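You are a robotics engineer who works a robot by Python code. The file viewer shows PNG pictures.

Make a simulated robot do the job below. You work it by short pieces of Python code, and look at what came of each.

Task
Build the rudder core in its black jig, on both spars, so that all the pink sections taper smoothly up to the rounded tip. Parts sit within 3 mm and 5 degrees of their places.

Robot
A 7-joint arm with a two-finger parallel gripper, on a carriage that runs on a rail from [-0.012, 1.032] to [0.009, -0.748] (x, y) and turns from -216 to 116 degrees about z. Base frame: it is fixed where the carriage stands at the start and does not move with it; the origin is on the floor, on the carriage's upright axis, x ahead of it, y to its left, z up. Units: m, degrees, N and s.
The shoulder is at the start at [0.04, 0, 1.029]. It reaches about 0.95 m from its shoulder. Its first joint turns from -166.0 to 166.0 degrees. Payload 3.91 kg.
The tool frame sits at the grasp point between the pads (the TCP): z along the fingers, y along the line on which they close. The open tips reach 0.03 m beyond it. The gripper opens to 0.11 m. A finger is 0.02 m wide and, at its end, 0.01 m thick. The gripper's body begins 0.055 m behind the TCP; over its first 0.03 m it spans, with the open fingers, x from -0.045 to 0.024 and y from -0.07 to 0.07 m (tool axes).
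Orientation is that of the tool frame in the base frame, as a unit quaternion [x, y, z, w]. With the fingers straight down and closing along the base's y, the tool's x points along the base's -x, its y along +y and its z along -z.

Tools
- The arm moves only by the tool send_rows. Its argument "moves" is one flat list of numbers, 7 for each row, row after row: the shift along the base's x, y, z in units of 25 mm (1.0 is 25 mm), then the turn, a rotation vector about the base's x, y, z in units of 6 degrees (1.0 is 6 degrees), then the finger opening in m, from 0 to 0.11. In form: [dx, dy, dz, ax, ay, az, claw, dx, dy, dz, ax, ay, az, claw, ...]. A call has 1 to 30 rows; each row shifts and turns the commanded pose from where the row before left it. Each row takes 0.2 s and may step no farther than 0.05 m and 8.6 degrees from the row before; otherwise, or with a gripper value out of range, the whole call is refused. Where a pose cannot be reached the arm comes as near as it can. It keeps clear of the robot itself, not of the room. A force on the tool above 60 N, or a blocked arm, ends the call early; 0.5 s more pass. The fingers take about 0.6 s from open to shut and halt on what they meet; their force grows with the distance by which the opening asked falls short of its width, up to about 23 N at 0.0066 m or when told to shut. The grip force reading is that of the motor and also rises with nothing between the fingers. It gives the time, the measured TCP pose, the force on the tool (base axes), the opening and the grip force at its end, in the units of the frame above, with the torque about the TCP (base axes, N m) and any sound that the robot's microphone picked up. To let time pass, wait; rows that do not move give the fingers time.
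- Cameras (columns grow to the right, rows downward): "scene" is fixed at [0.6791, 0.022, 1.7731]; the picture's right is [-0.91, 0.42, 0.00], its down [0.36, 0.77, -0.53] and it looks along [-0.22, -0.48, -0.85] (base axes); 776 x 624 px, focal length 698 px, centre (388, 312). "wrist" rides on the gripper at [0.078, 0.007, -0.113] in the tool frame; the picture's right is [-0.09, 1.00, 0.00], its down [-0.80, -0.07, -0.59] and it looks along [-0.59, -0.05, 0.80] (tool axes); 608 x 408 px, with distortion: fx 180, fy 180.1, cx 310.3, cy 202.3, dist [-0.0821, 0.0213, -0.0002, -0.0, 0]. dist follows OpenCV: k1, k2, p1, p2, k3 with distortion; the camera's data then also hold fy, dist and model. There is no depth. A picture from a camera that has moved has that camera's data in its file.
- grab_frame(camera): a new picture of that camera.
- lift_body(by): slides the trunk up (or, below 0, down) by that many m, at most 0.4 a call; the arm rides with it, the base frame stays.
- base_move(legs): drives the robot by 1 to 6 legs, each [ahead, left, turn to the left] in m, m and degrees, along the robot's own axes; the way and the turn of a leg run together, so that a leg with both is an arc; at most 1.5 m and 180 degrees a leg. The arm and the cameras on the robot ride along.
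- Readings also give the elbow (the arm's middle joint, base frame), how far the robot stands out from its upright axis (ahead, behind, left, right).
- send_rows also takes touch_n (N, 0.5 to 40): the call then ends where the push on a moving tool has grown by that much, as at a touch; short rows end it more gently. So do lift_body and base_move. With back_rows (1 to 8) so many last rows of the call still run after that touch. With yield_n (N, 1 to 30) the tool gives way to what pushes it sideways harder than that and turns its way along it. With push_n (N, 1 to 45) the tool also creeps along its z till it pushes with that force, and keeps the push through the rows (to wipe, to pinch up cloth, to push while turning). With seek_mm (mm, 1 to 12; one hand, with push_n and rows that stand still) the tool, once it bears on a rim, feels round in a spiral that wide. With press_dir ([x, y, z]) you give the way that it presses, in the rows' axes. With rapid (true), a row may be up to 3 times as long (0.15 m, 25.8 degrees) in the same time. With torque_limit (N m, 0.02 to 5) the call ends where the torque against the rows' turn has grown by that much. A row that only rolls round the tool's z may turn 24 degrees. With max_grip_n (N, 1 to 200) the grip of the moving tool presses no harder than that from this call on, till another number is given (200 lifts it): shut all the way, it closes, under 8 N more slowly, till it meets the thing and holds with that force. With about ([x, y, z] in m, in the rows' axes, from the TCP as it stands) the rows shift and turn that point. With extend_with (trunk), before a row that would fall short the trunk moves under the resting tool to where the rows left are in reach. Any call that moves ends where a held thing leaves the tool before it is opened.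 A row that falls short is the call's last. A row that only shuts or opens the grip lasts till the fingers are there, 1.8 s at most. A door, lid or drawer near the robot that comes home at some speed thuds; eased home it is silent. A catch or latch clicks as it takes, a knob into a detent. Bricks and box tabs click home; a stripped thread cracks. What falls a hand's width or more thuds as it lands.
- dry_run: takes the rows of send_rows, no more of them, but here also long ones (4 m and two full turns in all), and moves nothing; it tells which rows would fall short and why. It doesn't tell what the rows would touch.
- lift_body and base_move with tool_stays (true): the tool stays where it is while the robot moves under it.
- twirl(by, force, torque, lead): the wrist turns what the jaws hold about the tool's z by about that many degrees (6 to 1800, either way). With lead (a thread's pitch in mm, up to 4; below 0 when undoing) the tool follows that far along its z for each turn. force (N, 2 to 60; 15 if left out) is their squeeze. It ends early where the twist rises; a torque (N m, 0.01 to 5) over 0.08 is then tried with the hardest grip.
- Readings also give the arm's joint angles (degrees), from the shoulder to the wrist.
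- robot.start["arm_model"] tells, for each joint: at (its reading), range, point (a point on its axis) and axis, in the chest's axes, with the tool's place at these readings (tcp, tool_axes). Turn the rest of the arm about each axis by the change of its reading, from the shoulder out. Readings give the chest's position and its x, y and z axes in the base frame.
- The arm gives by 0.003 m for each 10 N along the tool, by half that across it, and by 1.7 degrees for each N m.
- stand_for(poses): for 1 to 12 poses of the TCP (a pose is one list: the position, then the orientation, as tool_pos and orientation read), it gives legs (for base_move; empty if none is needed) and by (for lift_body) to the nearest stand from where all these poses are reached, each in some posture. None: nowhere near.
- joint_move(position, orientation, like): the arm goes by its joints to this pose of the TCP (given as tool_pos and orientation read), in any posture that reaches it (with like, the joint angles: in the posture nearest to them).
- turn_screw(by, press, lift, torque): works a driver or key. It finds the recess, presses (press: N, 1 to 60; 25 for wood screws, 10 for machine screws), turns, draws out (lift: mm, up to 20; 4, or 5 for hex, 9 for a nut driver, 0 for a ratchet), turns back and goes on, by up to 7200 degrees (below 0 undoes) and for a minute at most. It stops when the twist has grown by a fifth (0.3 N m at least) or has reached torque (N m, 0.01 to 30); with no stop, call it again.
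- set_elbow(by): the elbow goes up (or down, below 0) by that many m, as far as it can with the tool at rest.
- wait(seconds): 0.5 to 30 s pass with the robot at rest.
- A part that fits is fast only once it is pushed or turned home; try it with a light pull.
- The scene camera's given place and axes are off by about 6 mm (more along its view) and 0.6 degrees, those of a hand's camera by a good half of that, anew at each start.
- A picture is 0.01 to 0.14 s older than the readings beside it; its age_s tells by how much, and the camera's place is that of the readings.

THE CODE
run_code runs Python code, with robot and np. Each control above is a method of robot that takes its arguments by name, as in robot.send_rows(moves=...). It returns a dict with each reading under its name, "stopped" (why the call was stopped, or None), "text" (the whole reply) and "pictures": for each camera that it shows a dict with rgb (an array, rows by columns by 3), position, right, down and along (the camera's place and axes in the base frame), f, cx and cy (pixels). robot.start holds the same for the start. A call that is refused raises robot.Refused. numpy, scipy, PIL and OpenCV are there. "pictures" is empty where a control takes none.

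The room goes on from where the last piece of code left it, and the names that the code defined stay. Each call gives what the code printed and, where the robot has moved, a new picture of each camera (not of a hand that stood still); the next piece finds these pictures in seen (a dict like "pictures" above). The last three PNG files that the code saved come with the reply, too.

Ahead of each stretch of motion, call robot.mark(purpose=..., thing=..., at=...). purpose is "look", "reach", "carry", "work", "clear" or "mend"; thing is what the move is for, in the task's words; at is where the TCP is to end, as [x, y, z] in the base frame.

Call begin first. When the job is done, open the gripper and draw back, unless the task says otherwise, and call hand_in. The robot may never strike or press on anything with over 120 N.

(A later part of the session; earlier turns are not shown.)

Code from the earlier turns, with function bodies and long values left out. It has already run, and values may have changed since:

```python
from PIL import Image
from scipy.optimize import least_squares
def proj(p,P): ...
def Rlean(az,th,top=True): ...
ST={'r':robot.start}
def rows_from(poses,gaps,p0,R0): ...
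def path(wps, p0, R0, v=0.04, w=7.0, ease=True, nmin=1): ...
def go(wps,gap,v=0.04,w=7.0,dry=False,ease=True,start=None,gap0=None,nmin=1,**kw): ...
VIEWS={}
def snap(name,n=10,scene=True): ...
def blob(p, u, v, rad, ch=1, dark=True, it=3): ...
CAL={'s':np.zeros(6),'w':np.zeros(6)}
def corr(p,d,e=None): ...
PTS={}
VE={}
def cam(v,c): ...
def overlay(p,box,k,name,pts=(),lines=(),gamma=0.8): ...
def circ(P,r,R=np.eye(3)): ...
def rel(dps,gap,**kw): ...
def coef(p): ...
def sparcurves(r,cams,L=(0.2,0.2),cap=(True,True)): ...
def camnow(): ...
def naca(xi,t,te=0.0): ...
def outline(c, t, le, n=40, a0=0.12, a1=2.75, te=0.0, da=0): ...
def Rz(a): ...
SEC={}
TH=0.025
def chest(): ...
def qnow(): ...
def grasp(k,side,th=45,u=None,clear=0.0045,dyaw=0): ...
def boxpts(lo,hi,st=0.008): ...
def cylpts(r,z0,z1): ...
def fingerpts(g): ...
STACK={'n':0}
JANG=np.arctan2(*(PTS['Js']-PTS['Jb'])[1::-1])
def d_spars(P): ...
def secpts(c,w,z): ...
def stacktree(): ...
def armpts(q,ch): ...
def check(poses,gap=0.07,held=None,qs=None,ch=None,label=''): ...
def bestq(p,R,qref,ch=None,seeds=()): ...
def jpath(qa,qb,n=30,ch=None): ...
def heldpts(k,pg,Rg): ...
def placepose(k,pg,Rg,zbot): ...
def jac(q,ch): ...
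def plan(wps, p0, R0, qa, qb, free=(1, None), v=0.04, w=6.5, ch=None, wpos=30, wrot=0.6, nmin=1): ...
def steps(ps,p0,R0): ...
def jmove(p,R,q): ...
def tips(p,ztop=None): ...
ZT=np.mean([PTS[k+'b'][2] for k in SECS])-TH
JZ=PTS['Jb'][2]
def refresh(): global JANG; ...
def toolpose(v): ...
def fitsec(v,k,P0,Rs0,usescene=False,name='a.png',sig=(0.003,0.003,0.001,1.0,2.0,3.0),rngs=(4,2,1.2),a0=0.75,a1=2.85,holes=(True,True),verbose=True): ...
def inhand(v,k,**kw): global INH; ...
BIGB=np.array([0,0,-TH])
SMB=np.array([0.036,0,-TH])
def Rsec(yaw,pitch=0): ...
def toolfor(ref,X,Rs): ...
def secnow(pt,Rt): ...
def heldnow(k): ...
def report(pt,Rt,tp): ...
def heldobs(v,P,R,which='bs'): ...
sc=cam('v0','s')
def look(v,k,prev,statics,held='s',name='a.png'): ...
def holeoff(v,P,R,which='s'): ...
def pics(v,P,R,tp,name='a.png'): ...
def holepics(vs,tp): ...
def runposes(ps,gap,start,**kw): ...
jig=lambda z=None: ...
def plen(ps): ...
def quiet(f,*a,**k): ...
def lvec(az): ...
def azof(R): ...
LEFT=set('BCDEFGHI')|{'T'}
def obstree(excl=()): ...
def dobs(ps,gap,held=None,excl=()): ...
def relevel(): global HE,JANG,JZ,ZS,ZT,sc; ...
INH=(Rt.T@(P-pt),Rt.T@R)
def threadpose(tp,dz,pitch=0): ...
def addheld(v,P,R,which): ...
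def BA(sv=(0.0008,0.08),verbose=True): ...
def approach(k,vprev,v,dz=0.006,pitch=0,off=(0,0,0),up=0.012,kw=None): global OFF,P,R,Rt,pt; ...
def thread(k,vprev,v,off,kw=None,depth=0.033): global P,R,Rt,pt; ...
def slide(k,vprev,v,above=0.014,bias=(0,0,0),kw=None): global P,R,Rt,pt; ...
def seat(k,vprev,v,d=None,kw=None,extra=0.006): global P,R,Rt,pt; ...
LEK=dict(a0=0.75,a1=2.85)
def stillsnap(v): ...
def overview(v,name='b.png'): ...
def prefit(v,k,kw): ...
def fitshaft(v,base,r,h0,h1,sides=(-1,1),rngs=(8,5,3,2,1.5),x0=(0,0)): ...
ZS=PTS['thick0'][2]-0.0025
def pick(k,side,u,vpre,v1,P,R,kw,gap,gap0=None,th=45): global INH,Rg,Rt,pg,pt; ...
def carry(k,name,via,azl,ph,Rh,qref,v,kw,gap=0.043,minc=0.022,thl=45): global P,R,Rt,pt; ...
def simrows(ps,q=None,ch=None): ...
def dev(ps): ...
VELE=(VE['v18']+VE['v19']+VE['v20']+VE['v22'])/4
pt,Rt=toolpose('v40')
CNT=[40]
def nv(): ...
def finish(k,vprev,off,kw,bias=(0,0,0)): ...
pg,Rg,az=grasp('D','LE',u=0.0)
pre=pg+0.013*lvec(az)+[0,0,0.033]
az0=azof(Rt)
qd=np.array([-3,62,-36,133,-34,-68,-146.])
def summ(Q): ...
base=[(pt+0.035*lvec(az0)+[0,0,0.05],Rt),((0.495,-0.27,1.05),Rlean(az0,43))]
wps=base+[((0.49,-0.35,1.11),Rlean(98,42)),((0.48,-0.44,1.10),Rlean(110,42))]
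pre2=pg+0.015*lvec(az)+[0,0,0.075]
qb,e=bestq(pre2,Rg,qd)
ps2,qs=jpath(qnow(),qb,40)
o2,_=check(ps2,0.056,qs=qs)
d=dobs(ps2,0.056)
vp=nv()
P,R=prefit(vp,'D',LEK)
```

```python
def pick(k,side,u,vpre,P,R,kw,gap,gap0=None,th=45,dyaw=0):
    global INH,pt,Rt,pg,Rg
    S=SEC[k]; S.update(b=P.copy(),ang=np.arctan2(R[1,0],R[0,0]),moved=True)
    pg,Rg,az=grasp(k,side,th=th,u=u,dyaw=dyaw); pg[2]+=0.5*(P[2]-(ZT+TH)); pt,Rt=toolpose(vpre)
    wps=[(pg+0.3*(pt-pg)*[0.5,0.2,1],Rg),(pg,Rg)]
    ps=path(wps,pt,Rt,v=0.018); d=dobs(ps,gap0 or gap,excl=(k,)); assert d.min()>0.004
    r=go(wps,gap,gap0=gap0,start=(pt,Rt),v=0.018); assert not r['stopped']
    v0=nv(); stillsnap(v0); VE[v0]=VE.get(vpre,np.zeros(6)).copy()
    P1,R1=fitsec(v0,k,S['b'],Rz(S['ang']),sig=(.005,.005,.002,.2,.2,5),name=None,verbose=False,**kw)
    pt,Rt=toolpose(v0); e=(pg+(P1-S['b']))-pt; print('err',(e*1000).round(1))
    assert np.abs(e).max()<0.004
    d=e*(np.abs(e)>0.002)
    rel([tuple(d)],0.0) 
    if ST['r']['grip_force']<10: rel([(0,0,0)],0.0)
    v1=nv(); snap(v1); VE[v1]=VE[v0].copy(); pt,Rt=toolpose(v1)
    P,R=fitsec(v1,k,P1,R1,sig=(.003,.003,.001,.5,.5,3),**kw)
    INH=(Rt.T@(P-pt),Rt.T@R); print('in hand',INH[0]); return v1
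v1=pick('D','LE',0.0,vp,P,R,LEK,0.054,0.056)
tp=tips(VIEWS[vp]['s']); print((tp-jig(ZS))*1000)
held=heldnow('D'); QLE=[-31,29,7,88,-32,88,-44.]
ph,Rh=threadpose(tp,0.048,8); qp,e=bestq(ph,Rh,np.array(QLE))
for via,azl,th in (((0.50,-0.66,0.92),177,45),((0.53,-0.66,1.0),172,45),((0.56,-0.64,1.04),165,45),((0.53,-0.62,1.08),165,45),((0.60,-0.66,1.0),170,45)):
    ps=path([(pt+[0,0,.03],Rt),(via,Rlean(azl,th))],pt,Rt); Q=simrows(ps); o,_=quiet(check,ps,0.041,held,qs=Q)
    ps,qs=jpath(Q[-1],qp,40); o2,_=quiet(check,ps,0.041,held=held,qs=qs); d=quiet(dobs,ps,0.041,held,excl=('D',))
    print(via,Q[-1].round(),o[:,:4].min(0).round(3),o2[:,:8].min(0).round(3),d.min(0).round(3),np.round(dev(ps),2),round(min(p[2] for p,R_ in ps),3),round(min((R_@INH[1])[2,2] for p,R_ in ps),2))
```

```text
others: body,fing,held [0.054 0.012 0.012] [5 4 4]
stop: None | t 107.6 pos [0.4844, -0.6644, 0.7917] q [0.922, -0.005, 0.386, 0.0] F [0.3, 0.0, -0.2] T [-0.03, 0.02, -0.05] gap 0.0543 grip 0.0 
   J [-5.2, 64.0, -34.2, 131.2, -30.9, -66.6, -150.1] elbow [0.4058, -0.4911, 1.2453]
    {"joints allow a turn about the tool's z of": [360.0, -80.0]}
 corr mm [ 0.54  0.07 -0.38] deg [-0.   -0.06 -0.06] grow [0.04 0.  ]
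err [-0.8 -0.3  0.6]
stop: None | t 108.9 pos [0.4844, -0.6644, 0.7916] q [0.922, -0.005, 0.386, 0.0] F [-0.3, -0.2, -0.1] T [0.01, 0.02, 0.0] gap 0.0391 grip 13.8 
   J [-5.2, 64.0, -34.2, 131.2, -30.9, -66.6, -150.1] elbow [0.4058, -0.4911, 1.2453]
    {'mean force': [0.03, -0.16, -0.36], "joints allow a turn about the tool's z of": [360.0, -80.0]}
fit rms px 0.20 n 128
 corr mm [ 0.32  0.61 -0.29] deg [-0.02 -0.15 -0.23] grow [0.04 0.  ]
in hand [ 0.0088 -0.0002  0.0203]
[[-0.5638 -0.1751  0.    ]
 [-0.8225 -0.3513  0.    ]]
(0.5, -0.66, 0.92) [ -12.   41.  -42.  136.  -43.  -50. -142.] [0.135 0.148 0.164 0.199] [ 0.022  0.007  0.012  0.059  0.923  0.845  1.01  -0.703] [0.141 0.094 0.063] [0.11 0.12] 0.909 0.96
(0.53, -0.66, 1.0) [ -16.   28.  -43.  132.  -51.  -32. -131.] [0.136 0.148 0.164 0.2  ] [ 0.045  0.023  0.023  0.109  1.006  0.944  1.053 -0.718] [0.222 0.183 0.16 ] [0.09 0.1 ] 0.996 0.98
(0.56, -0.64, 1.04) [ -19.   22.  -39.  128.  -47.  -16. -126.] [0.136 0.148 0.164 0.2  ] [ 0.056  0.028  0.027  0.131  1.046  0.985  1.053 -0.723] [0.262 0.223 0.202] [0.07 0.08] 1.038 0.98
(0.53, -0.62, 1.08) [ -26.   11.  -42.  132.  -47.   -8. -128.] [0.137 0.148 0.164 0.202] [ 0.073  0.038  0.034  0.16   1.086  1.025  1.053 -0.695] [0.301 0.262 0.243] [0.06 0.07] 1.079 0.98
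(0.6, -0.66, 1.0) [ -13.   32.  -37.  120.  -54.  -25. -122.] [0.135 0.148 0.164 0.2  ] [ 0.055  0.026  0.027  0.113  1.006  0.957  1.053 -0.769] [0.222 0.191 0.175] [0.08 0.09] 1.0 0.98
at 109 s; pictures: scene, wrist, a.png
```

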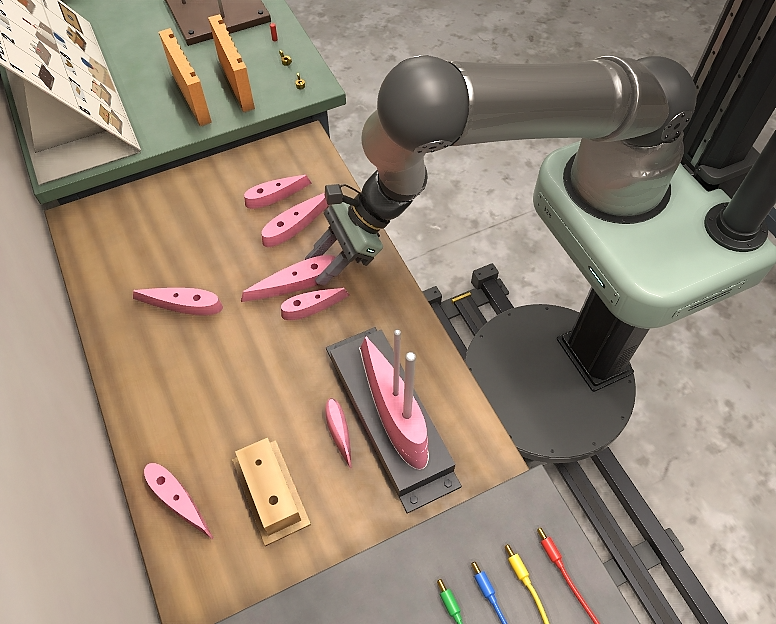

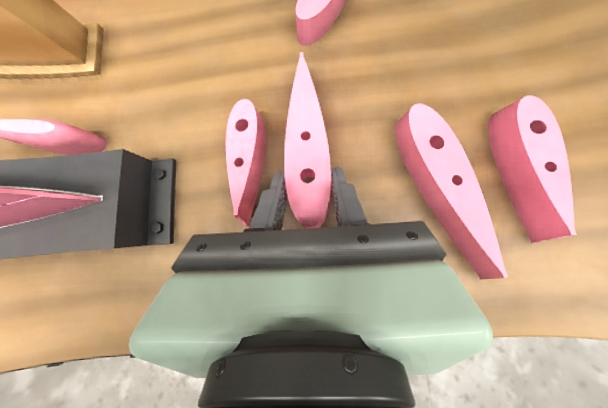

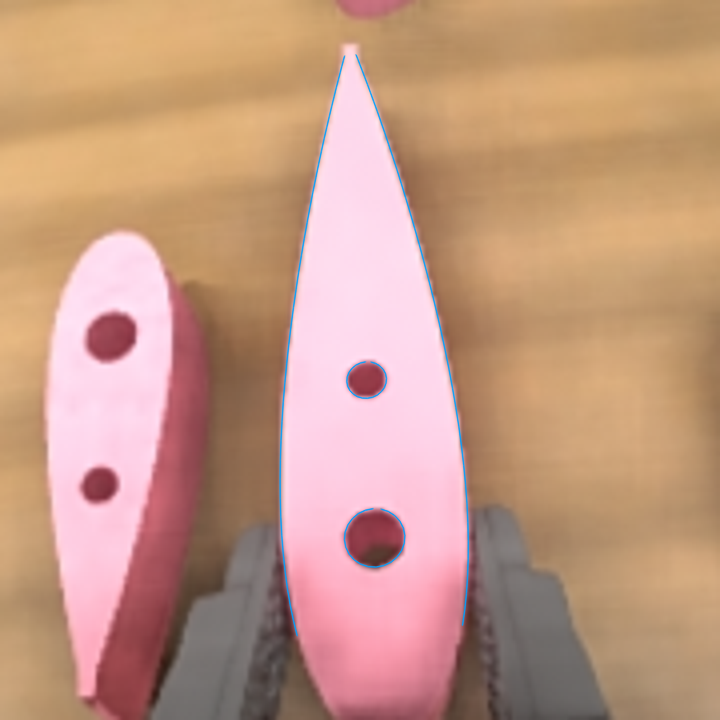

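```python
pp,Rp=threadpose(tp,0.006)
for v1_,a1,t1,v2_,a2,t2 in (((0.52,-0.64,0.98),174,45,(0.53,-0.48,1.11),135,42),((0.52,-0.64,1.0),172,42,(0.53,-0.48,1.11),130,38),((0.53,-0.64,1.0),176,42,(0.54,-0.50,1.11),150,38),((0.53,-0.64,1.0),168,45,(0.54,-0.50,1.11),125,45),((0.53,-0.64,0.98),176,38,(0.54,-0.50,1.11),145,32)):
    wps=[(pt+[0,0,.03],Rt),(v1_,Rlean(a1,t1)),(v2_,Rlean(a2,t2)),(pp+[0.008,-0.03,0.04],Rlean(95,42)),(pp+[0,0,.014],Rp),(pp,Rp)]
    ps=path(wps,pt,Rt); Q=simrows(ps); o,_=quiet(check,ps,0.041,held,qs=Q); print(len(ps),summ(Q),o[:-2,:4].min(0).round(3))
```

```text
18 end [-80.  59. -73.  89.  11.  79. -80.] maxstep 19 J3 -77..-35 J5 -45..11 J6 -65..80 J7 -149..-79 [0.083 0.05  0.042 0.173]
19 end [-74.  49. -57.  89.  -3.  78. -68.] maxstep 14 J3 -62..-35 J5 -52..-2 J6 -65..79 J7 -149..-67 [0.087 0.049 0.041 0.178]
22 end [-44.  36.  -9.  89. -31.  86. -44.] maxstep 17 J3 -42..-8 J5 -62..-30 J6 -65..87 J7 -149..-44 [0.087 0.047 0.039 0.18 ]
19 end [-80.  60. -73.  89.  12.  80. -81.] maxstep 13 J3 -77..-35 J5 -41..11 J6 -65..80 J7 -149..-80 [0.082 0.048 0.04  0.162]
21 end [ -82.   82.  -99.   89. -142.  -90.   78.] maxstep 54 J3 -100..-33 J5 -143..-32 J6 -90..-9 J7 -149..77 [0.091 0.047 0.039 0.185]
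at 109 s; pictures: none, as the robot has not moved
```

```python
carry('D','fourth pink section',(0.55,-0.64,1.05),167,ph,Rh,QLE,nv(),LEK,gap=0.041)
va='v%d'%CNT[0]; VE[va]=VELE.copy()
P,R=inhand(va,'D',sig=(0.003,0.003,0.001,1.5,3,3),name=None,**LEK); pt,Rt=toolpose(va); report(pt,Rt,tp); OFF=holeoff(va,P,R,'s')
vb=nv(); approach('D',va,vb,off=OFF*0.7,kw=LEK); VE[vb]=VELE.copy(); pt,Rt=toolpose(vb); P,R=report(pt,Rt,tp)
OFF=holeoff(vb,P,R,'bs'); pics(vb,P,R,tp,'b.png'); holepics([vb],tp)
```

```text
min: body,fing,held,arm to core | zbody zheld zarm | -xmax ymin -ikerr
   [ 0.063  0.032  0.031  0.14   1.056  1.     1.053 -0.719 -0.704  0.   ] [27 34 35 20  0 13  0  8  0  0] n 40 J end [-32.  29.   5.  88. -32.  88. -45.]
   others: body,fing,held [0.272 0.235 0.216] [ 0  7 11]
stop: None | t 111.1 pos [0.5526, -0.6407, 1.0503] q [0.919, -0.106, 0.377, 0.043] F [0.1, -0.5, -0.4] T [0.0, 0.0, 0.0] gap 0.0391 grip 14.1 
   J [-18.9, 19.1, -39.6, 128.7, -53.4, -15.7, -123.1] elbow [0.1984, -0.4743, 1.4577]
    {"joints allow a turn about the tool's z of": [360.0, -120.0]}
stop: None | t 114.4 pos [0.4957, -0.3012, 1.1287] q [0.674, -0.667, 0.228, 0.223] F [1.1, 0.4, -0.6] T [0.01, -0.03, -0.01] gap 0.0391 grip 13.5 
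   J [-32.0, 28.9, 5.4, 88.4, -31.7, 87.9, -44.7] elbow [0.224, -0.3845, 1.4221]
fit rms px 0.22 n 123
 corr mm [-0.08 -0.01 -0.11] deg [-0.15  0.1   0.05] grow [0.06 0.  ]
big-tip [ 0.4  0.7 50.9] small-tip [ 0.4  1.1 45.8] yaw -0.3 pitch 8.2 roll -0.3
scene says [[-0.6 -0.7  0. ]]
clear [0.031 0.018 0.005] [-35.  36.   4.  89. -36.  89. -39.]
stop: None | t 115.5 pos [0.4952, -0.2962, 1.0782] q [0.653, -0.65, 0.28, 0.269] F [0.1, 0.0, -0.3] T [0.03, 0.05, 0.0] gap 0.0391 grip 14.3 
   J [-35.5, 35.4, 3.8, 89.4, -36.4, 88.4, -38.6] elbow [0.2499, -0.3535, 1.3958]
    {"joints allow a turn about the tool's z of": [290.0, -150.0]}
 corr mm [ 0.02 -0.01 -0.03] deg [-0.07  0.11  0.  ] grow [0.07 0.  ]
big-tip [-0.5 -0.2  4.7] small-tip [-0.4 -0.1  4.7] yaw -0.3 pitch 0.0 roll 0.3
big-tip [-0.6  0.   4.7] small-tip [-0.5  0.1  4.7] yaw -0.3 pitch 0.1 roll 0.3
scene says [[0.2 0.8 0. ]
 [0.2 0.9 0. ]]
at 115 s; pictures: scene, wrist, b.png, a.png
```

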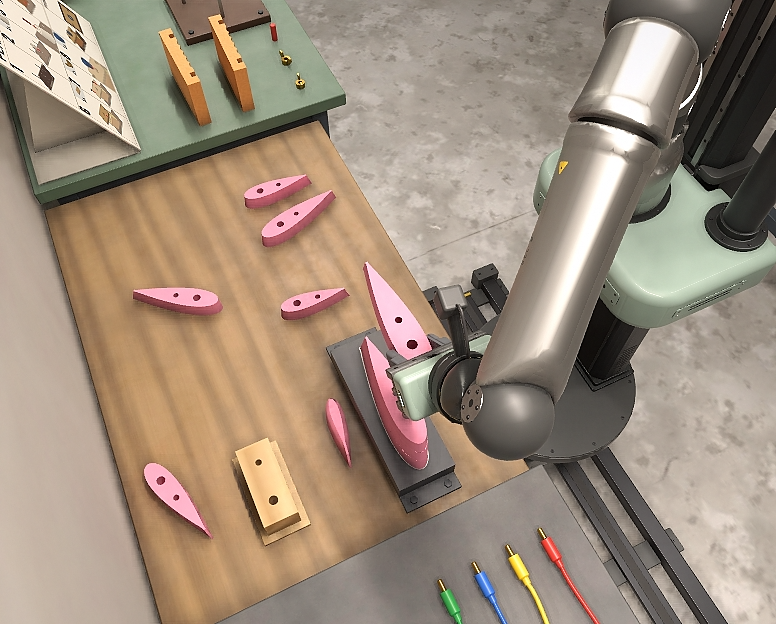

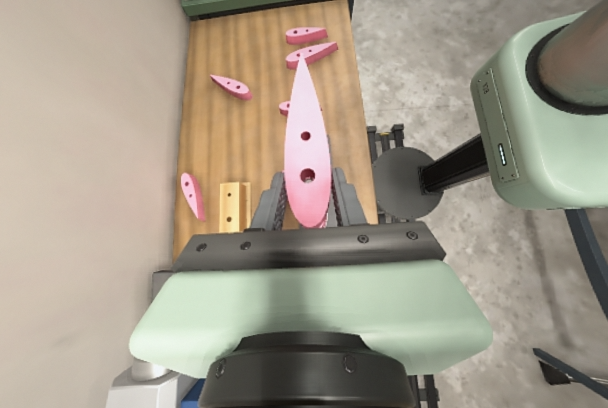

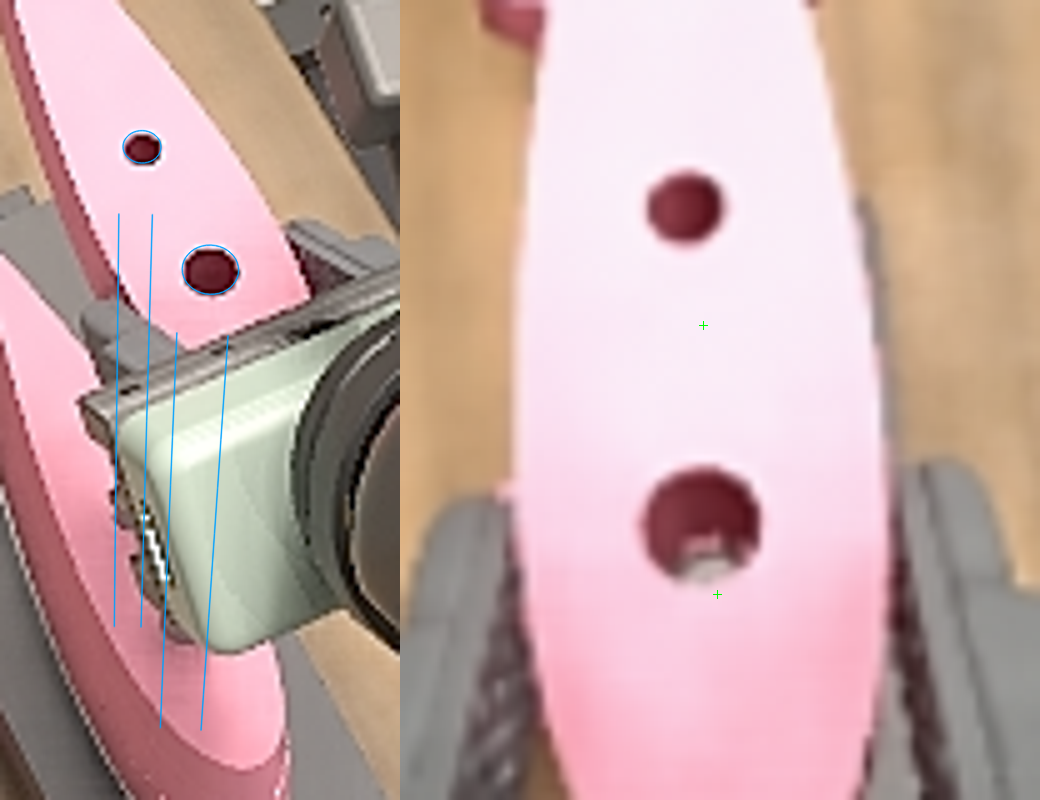

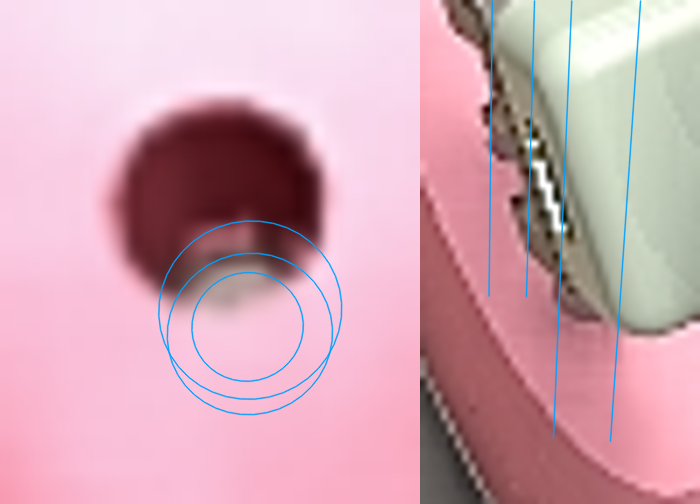

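```python
vl=finish('D',vb,OFF*0.7,LEK,bias=(-0.0008,0,0))
```

```text
shift [ 0.4 -0.7 -4.7]
stop: None | t 117.9 pos [0.4961, -0.2986, 1.0401] q [0.653, -0.651, 0.279, 0.268] F [0.9, 0.0, -0.1] T [0.02, -0.02, 0.01] gap 0.0391 grip 13.7 
   J [-35.4, 38.6, 3.7, 90.8, -36.8, 84.4, -36.0] elbow [0.2595, -0.3458, 1.3843]
    {"joints allow a turn about the tool's z of": [290.0, -150.0]}
 corr mm [-0.23  0.01 -0.04] deg [ 0.01 -0.28 -0.02] grow [-0.02  0.  ]
big-tip [  0.8  -0.6 211.3] small-tip [  0.6  -0.7 211.4] yaw -0.4 pitch -0.3 roll 0.2
in-hand change deg 0.29 mm 0.23
clear [0.023 0.006 0.006 0.091] -0.0 [-36.  52.   3.  91. -39.  73. -28.]
stop: None | t 119.7 pos [0.4928, -0.2966, 0.9185] q [0.658, -0.647, 0.277, 0.268] F [0.1, 0.1, -0.3] T [-0.01, -0.01, 0.01] gap 0.0391 grip 13.9 
   J [-36.1, 50.1, 3.1, 92.2, -38.5, 74.1, -28.8] elbow [0.2976, -0.3153, 1.3205]
    {"joints allow a turn about the tool's z of": [270.0, -160.0]}
 corr mm [-0.07 -0.01 -0.03] deg [ 0.01 -0.11  0.01] grow [-0.02  0.  ]
big-tip [-3.5  0.2 16.1] small-tip [-3.4  0.1 16.3] yaw 0.1 pitch -0.2 roll -0.2
tips [[-5.5, -1.7], [-6.5, -2.0]]
shift [3.2 1.6] h 0.0161
stop: stopped in row 6: the force on the tool changed by as much as was asked; the commanded pose now lies on the row's line, as far along as the tool got | t 121.5 pos [0.4962, -0.296, 0.9066] q [0.657, -0.647, 0.277, 0.27] F [-0.7, -0.3, 1.0] T [-0.08, 0.01, 0.03] gap 0.0391 grip 13.6 
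   J [-36.1, 51.9, 3.0, 91.0, -38.7, 73.7, -28.5] elbow [0.3052, -0.3125, 1.3125]
    {"joints allow a turn about the tool's z of": [270.0, -160.0], 'stopped in row 6': "the force on the tool changed by as much as was asked; the commanded pose now lies on the row's line, as far along as the tool got"}
 corr mm [ 0.1   0.04 -0.01] deg [ 0.03  0.34 -0.08] grow [-0.  0.]
big-tip [0.  0.8 2.2] small-tip [0.  0.8 2.2] yaw 0.0 pitch 0.0 roll -0.2
tips [[-0.1, 1.5], [0.0, 1.6]]
at 121 s; pictures: scene, wrist, a.png
```

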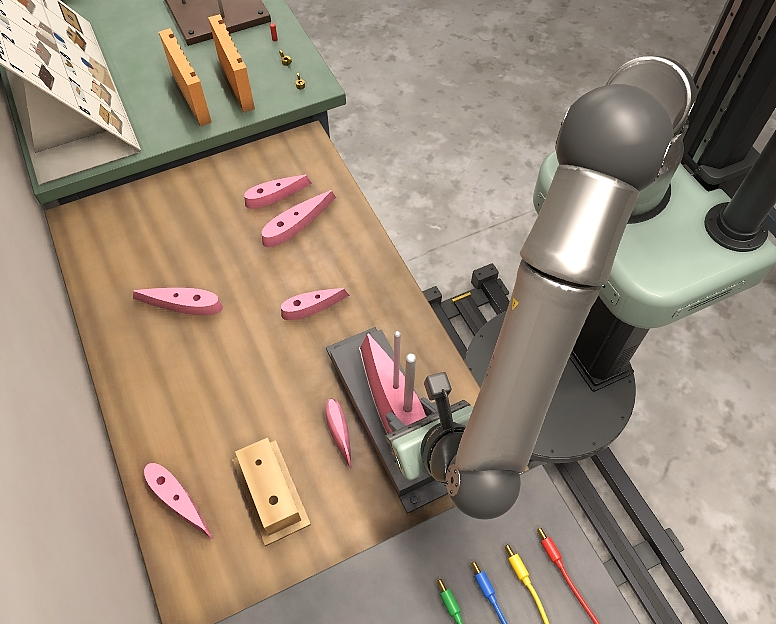

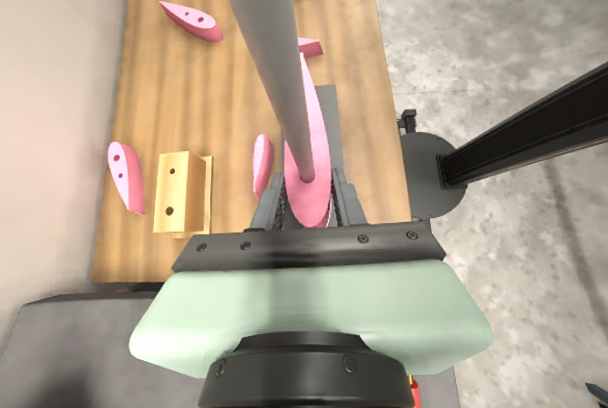

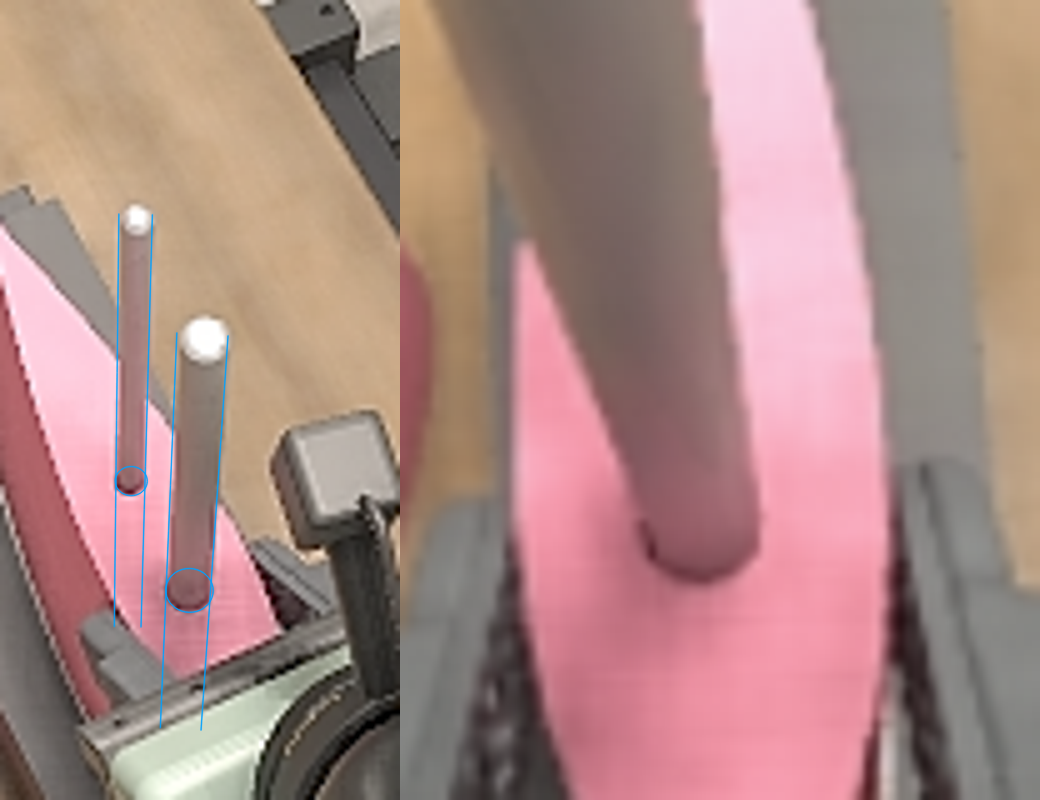

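```python
STACK['n']=4
pg,Rg,az=grasp('E','TE',u=0.024); az0=azof(Rt)
base=[(pt+0.03*lvec(az0)+[0,0,0.05],Rt),((0.495,-0.275,1.06),Rlean(az0,43))]
wps=base+[((0.49,-0.35,1.11),Rlean(98,42)),((0.485,-0.43,1.10),Rlean(108,42))]
ps1=path(wps,pt,Rt); Q=simrows(ps1); o1,_=check(ps1,0.055,qs=Q)
pre2=pg+0.015*lvec(az)+[0,0,0.07]
for sd_ in ([35,50,-15,120,-65,-52,-152],[20,55,-35,120,-55,-62,-140]):
    qb,e=bestq(pre2,Rg,np.array(sd_,float)); ps2,qs=jpath(Q[-1],qb,40); o2,_=check(ps2,0.055,qs=qs); d=dobs(ps2,0.055); print(dev(ps2),min(p[2] for p,R_ in ps2)-pre2[2])
    print(simrows(path([(pg,Rg)],pre2,Rg),qb)[-1].round())
```

```text
min: body,fing,held,arm to core | zbody zheld zarm | -xmax ymin -ikerr
   [ 0.041  0.01   0.01   0.109  0.927  0.893  1.01  -0.569 -0.468  0.   ] [0 0 0 0 0 0 0 0 9 0] n 10 J end [-25.  17.   3. 114. -47.  66. -54.]
 min: body,fing,held,arm to core | zbody zheld zarm | -xmax ymin -ikerr
   [ 0.053  0.077  0.077  0.108  0.869  0.834  0.952 -0.628 -0.893  0.   ] [ 3  0  0  9 39 39 39 17 39  0] n 40 J end [  31.   49.  -23.  117.  -78.  -56. -154.]
   others: body,fing,held [0.085 0.051 0.051] [39 39 39]
(np.float64(0.11409115551311236), np.float64(0.12132757295902719)) 1.667991316511852e-06
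[  31.   60.  -19.  112.  -71.  -56. -159.]
 min: body,fing,held,arm to core | zbody zheld zarm | -xmax ymin -ikerr
   [ 0.05   0.077  0.077  0.101  0.869  0.834  0.952 -0.632 -0.893  0.   ] [ 3  0  0  9 39 37 39 17 39  0] n 40 J end [  19.   54.  -36.  117.  -73.  -66. -150.]
   others: body,fing,held [0.085 0.05  0.05 ] [39 37 37]
(np.float64(0.11976466677075272), np.float64(0.1282003197620299)) 5.895129928656928e-07
[  21.   64.  -32.  112.  -66.  -66. -154.]
at 121 s; pictures: none, as the robot has not moved
```

```python
robot.mark(purpose='clear',thing='fourth pink section',at=[0.485,-0.43,1.10])
rel([(0,0,0)],0.055)
go(wps,0.054,start=(pt,Rt))
qb,e=bestq(pre2,Rg,np.array([33,50,-20,118,-72,-55,-153.])); ps2,qs=jpath(qnow(),qb,40); o2,_=check(ps2,0.055,qs=qs); d=dobs(ps2,0.055)
assert o2[:,:4].min()>0.03 and d.min()>0.03
robot.mark(purpose='reach',thing='fifth pink section',at=pg.tolist())
jmove(pre2,Rg,qb)
TEK=dict(a0=0.15,a1=1.3)
vp=nv(); P,R=prefit(vp,'E',TEK)
```

```text
stop: None | t 122.0 pos [0.4967, -0.2949, 0.9056] q [0.657, -0.647, 0.277, 0.27] F [0.5, 0.2, -0.3] T [0.01, -0.02, 0.01] gap 0.0551 grip 0.0 
   J [-36.2, 52.0, 3.0, 90.8, -38.7, 73.8, -28.6] elbow [0.3043, -0.3106, 1.3095]
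    {'mean force': [-0.34, 0.1, -0.04], "joints allow a turn about the tool's z of": [270.0, -160.0]}
stop: None | t 124.5 pos [0.4878, -0.4291, 1.0995] q [0.754, -0.551, 0.29, 0.209] F [0.3, 0.4, 0.7] T [0.0, -0.02, 0.01] gap 0.0539 grip 0.1 
   J [-24.5, 17.8, 2.8, 113.1, -46.9, 66.5, -54.0] elbow [0.1825, -0.4393, 1.4604]
    {"joints allow a turn about the tool's z of": [320.0, -120.0]}
 min: body,fing,held,arm to core | zbody zheld zarm | -xmax ymin -ikerr
   [ 0.052  0.077  0.077  0.107  0.869  0.834  0.952 -0.63  -0.893  0.   ] [ 3  0  0  9 39 39 39 17 39  0] n 40 J end [  28.   50.  -25.  117.  -77.  -58. -153.]
   others: body,fing,held [0.085 0.051 0.051] [39 38 38]
stop: None | t 127.7 pos [0.467, -0.7954, 0.8619] q [0.913, 0.138, 0.38, -0.056] F [0.0, 0.3, 0.4] T [0.0, -0.01, -0.01] gap 0.0539 grip 0.0 
   J [29.5, 49.7, -24.1, 117.5, -76.8, -56.9, -153.8] elbow [0.3098, -0.6688, 1.329]
fit rms px 0.17 n 128
 corr mm [-1.92  1.33 -0.18] deg [0.   0.01 0.12] grow [0.03 0.  ]
tips [[-0.1, 1.8], [0.0, 1.7]]
at 128 s; pictures: scene, wrist, a.png, b.png
```

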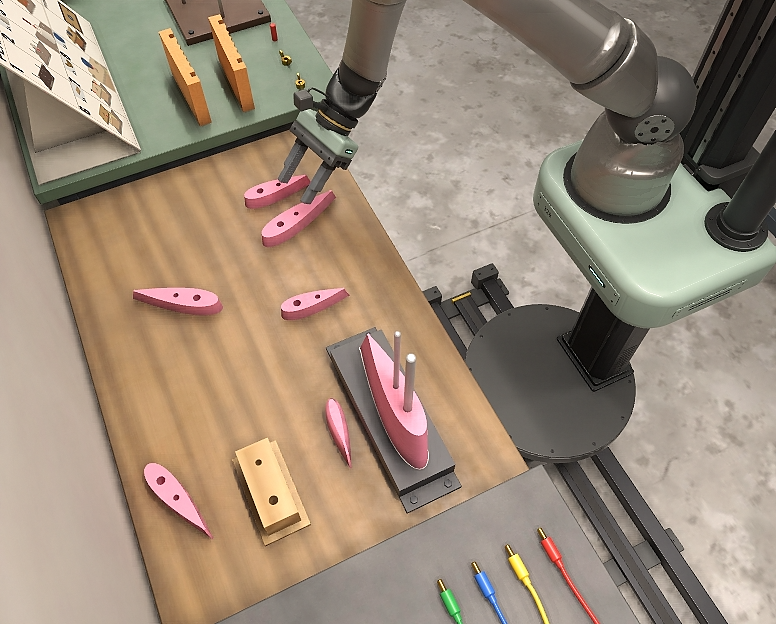

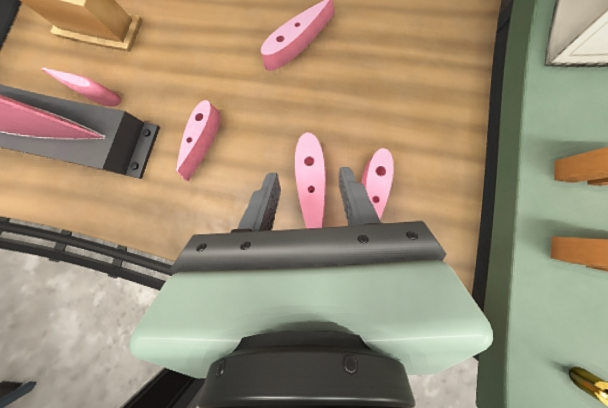

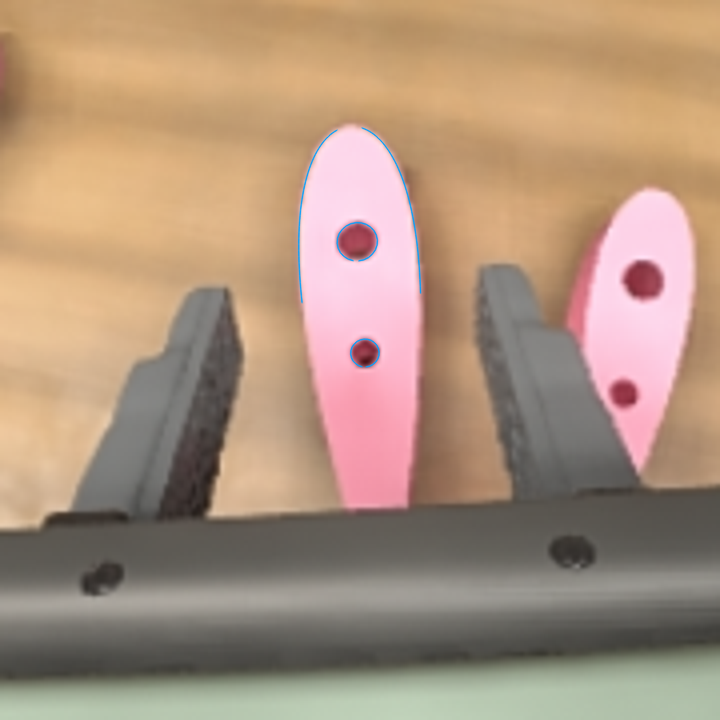

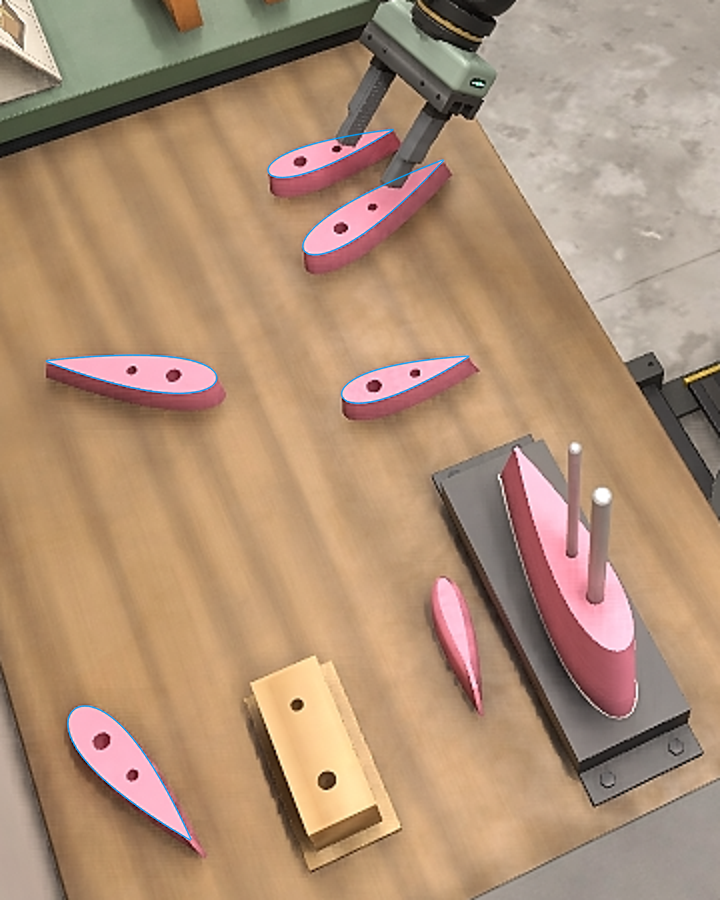

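```python
v1=pick('E','TE',0.024,vp,P,R,TEK,0.053,0.054)
tp=tips(VIEWS[v1]['s']); print((tp-jig(ZS))*1000)
held=heldnow('E'); VETE=np.r_[0,-0.0012,0.0003,0,0,0]
def tepath(mid,dz=0.007):
    pp,Rp=threadpose(tp,dz); pp=pp-[-.0005,-.0015,0]
    return [(pt+[0,0,.03],Rt)]+mid+[(pp+[0,-0.05,0.04],Rz(np.radians(-5))@Rp),(pp+[0,-.004,.016],Rp),(pp,Rp)]
wps=tepath([((0.485,-0.72,0.93),Rlean(210,45)),((0.493,-0.54,1.085),Rlean(245,45))])
ps=path(wps,pt,Rt); Q=simrows(ps); o,_=check(ps,0.04,held,qs=Q); print(summ(Q),o[:,2].round(3)); dobs(ps,0.04,held,excl=('E',))
pe,Re=toolfor(BIGB,np.r_[PTS['Jb'][:2],JZ+STACK['n']*TH],Rsec(JANG)); ps2=path([(pe,Re)],*ps[-1],v=0.04); print(summ(simrows(ps2,Q[-1])))
print(robot.dry_run(moves=rows_from(ps+ps2,[0]*len(ps+ps2),pt,Rt))['text'])
```

```text
others: body,fing,held [0.029 0.02  0.02 ] [4 4 4]
stop: None | t 129.0 pos [0.4818, -0.7887, 0.7921] q [0.914, 0.142, 0.375, -0.06] F [-0.2, -0.8, -0.9] T [-0.01, 0.03, 0.02] gap 0.0539 grip 0.1 
   J [29.5, 60.2, -21.6, 111.8, -70.3, -57.4, -158.1] elbow [0.3411, -0.6843, 1.2675]
    {"joints allow a turn about the tool's z of": [340.0, -60.0]}
 corr mm [ 1.04 -0.37 -0.13] deg [ 0.    0.01 -0.09] grow [0.02 0.  ]
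err [-1.2 -0.9 -0.4]
stop: None | t 130.2 pos [0.4813, -0.7888, 0.7924] q [0.914, 0.142, 0.375, -0.06] F [-0.7, 0.0, -0.3] T [0.01, 0.02, -0.02] gap 0.036 grip 15.1 
   J [29.5, 60.1, -21.6, 112.0, -70.3, -57.5, -158.2] elbow [0.3427, -0.6853, 1.2665]
    {'mean force': [0.08, 0.11, 0.19], "joints allow a turn about the tool's z of": [340.0, -60.0]}
fit rms px 0.18 n 128
 corr mm [ 0.27 -1.46 -0.33] deg [ 0.01 -0.02  0.42] grow [-0.01  0.  ]
in hand [ 0.0257 -0.0002  0.0373]
[[-0.1189  1.7824  0.    ]
 [ 0.0197  1.6853  0.    ]]
 min: body,fing,held,arm to core | zbody zheld zarm | -xmax ymin -ikerr
   [ 0.084  0.02   0.006  0.18   0.82   0.78   0.904 -0.573 -0.889  0.   ] [15 15 15 15  0  0  0 14  0  0] n 16 J end [ -10.   21.  -12.  113. -123.  -64. -127.]
end [ -10.   21.  -12.  113. -123.  -64. -127.] maxstep 6 J3 -26..-11 J5 -125..-72 J6 -67..-56 J7 -155..-122 [0.276 0.267 0.245 0.224 0.204 0.182 0.162 0.152 0.15  0.111 0.074 0.046 0.045 0.04  0.021 0.006]
   others: body,fing,held [0.051 0.033 0.048] [0 0 0]
end [  -6.   39.   -8.  116. -110.  -54. -148.] maxstep 6 J3 -11..-7 J5 -121..-110 J6 -62..-54 J7 -148..-129
every row is in reach
at 130 s; pictures: scene, wrist, a.png
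```

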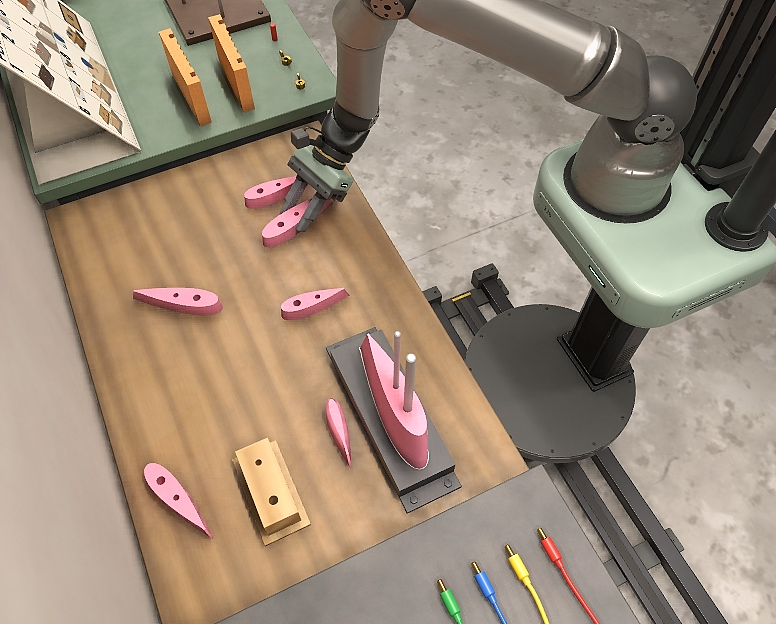

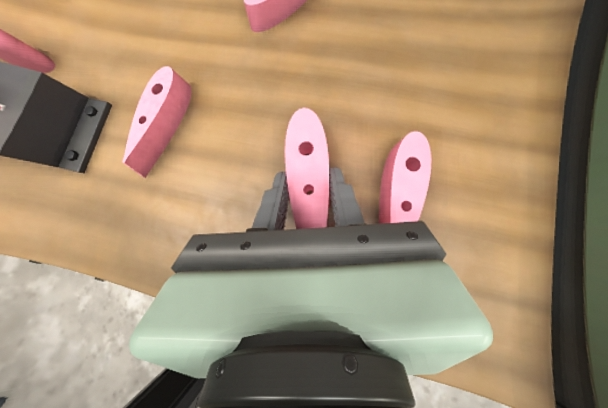

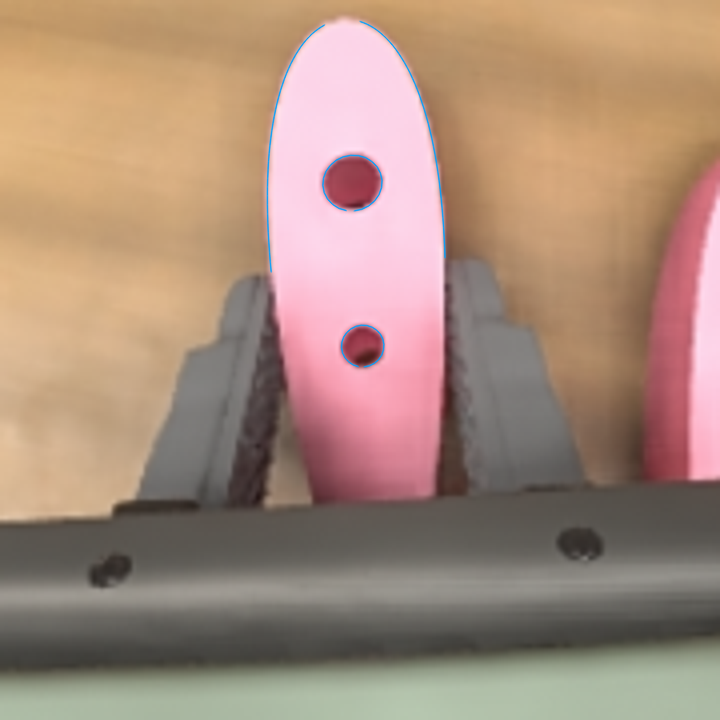

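```python
def tecarry(k,name,mid,dz=0.009):
    global P,R,pt,Rt,OFF,vb
    wps=tepath(mid,dz); ps=path(wps,pt,Rt); Q=simrows(ps); o,_=quiet(check,ps,0.04,heldnow(k),qs=Q); print(summ(Q),o[:-2,:4].min(0).round(3))
    assert o[:-2,:4].min()>0.02
    pe,Re=toolfor(BIGB,np.r_[PTS['Jb'][:2],JZ+STACK['n']*TH],Rsec(JANG))
    robot.mark(purpose='carry',thing=name,at=pe.tolist())
    r=go(wps,0.0,start=(pt,Rt)); LEFT.discard(k); assert not r['stopped']
    vb=nv(); snap(vb); VE[vb]=VETE.copy()
    P,R=inhand(vb,k,sig=(0.002,0.002,0.0005,1,1.5,3),name=None,**TEK); pt,Rt=toolpose(vb); report(pt,Rt,tp)
    OFF=holeoff(vb,P,R,'bs'); pics(vb,P,R,tp)
tecarry('E','fifth pink section',[((0.485,-0.72,0.93),Rlean(210,45)),((0.493,-0.54,1.085),Rlean(245,45))])
```

```text
end [ -10.   21.  -12.  113. -123.  -64. -126.] maxstep 6 J3 -25..-11 J5 -125..-72 J6 -67..-56 J7 -155..-122 [0.128 0.051 0.042 0.225]
stop: None | t 133.9 pos [0.4953, -0.3578, 1.0826] q [0.652, 0.656, 0.266, -0.273] F [-0.7, 0.0, 0.4] T [0.01, -0.02, 0.02] gap 0.036 grip 16.0 
   J [-9.5, 20.8, -11.4, 113.8, -123.0, -63.7, -126.5] elbow [0.2131, -0.4809, 1.4532]
    {"joints allow a turn about the tool's z of": [300.0, -50.0]}
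fit rms px 0.21 n 124
 corr mm [ 0.03 -0.    0.  ] deg [0.03 0.28 0.05] grow [0.04 0.  ]
big-tip [-0.7 -0.6  6.9] small-tip [-0.7 -0.6  6.7] yaw 0.3 pitch 0.4 roll -0.2
scene says [[-0.7  2.2  0. ]
 [-0.9  2.   0. ]]
at 134 s; pictures: scene, wrist, a.png
```

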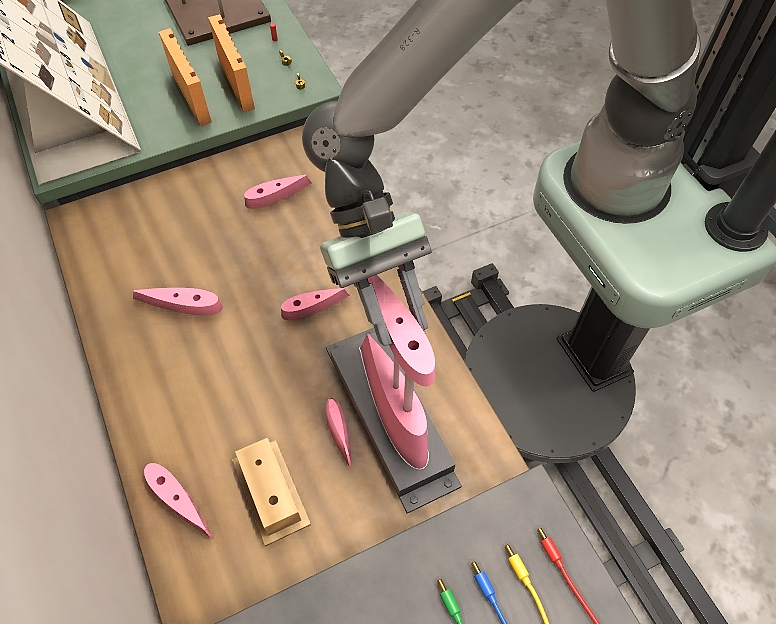

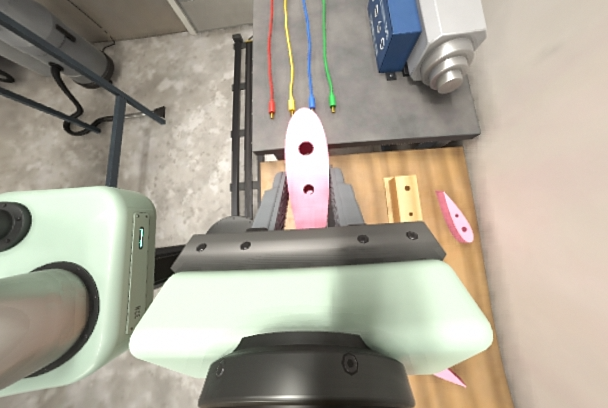

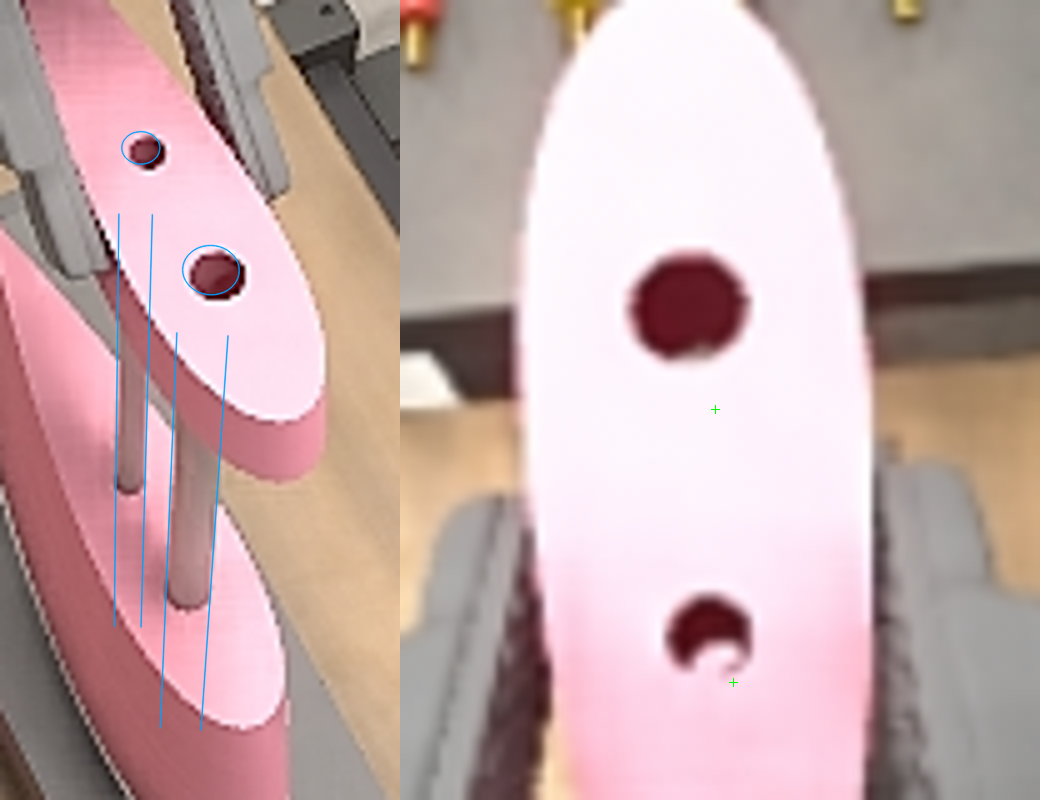

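```python
def refview(v,names,P,R,which='bs'):
    # refine this one view's camera pose from landmarks and from the held holes seen by the scene camera
    p0=cam(v,'w'); U=[];X=[]
    for n in names:
        uv=proj(p0,PTS[n])[0]
        if not(12<uv[0]<596 and 12<uv[1]<396): continue
        e=np.abs(proj(p0,PTS[n]+np.array([[1,0,0],[0,1,0]])*(.0065 if n[1]=='b' else .0045))-uv); o=blob(VIEWS[v]['w'],*uv,np.linalg.norm(e,axis=1).max()+1.8)
        if o is not None and np.linalg.norm(o[:2]-uv)<3: U.append(o[:2]); X.append(PTS[n])
    C=np.stack([p0['right'],p0['down'],p0['along']],1); H=[];HU=[]
    for h in which:
        Y=P+R@[.036 if h=='s' else 0,0,0]; uv=proj(sc,Y)[0]
        e=np.abs(proj(sc,Y+np.array([[1,0,0],[0,1,0]])*(.0064 if h=='b' else .0044))-uv); o=blob(VIEWS[v]['s'],*uv,np.linalg.norm(e,axis=1).max()+2.2,it=5)
        H.append(C.T@(Y-p0['position'])); HU.append(o[:2])
    def f(e):
        p=corr(VIEWS[v]['w'],CAL['w'],e); C=np.stack([p['right'],p['down'],p['along']],1)
        r=[e[:3]/0.001,e[3:]/np.radians(.08)]
        if X: r.append(((proj(p,np.array(X))-U)/0.2).ravel())
        if H: r.append(((proj(sc,np.array(H)@C.T+p['position'])-HU)/0.25).ravel())
        return np.concatenate(r)
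    s=least_squares(f,VE.get(v,np.zeros(6)),x_scale=0.001,loss='soft_l1',f_scale=2); VE[v]=s.x
    print('view corr',(s.x[:3]*1000).round(1),np.degrees(s.x[3:]).round(2),'landmarks',len(X),'res',np.abs(s.fun[6:]).max().round(1))
refview(vb,['Kb','Ks','Gb','Gs'],P,R); pt,Rt=toolpose(vb); P,R=report(pt,Rt,tp); OFF=holeoff(vb,P,R,'bs')
def smallpic(v,name='a.png'):
    P_,R_=secnow(*toolpose(v)); ims=[]
    for j,(ref,rr) in enumerate(((BIGB,.006),(SMB,.004))):
        u=proj(cam(v,'w'),P_+R_@(ref*[1,1,0]))[0].round().astype(int)
        ims.append(overlay(cam(v,'w'),(int(u[0]-15),int(u[1]-12),int(u[0]+15),int(u[1]+22)),14,None,lines=[circ(tp[j],rr-.002),circ(tp[j]-[0,0,.002],rr),circ(P_+R_@ref,rr+.0004,R_)],gamma=2))
    Image.fromarray(np.hstack(ims)).save(name)
smallpic(vb)
```

```text
view corr [-1.   0.6 -0.1] [-0.06 -0.04 -0.06] landmarks 4 res 0.6
big-tip [-1.5  1.1  6.4] small-tip [-1.5  1.1  6.2] yaw 0.2 pitch 0.3 roll -0.2
scene says [[ 0.   0.2  0. ]
 [-0.1  0.   0. ]]
at 134 s; pictures: a.png
```

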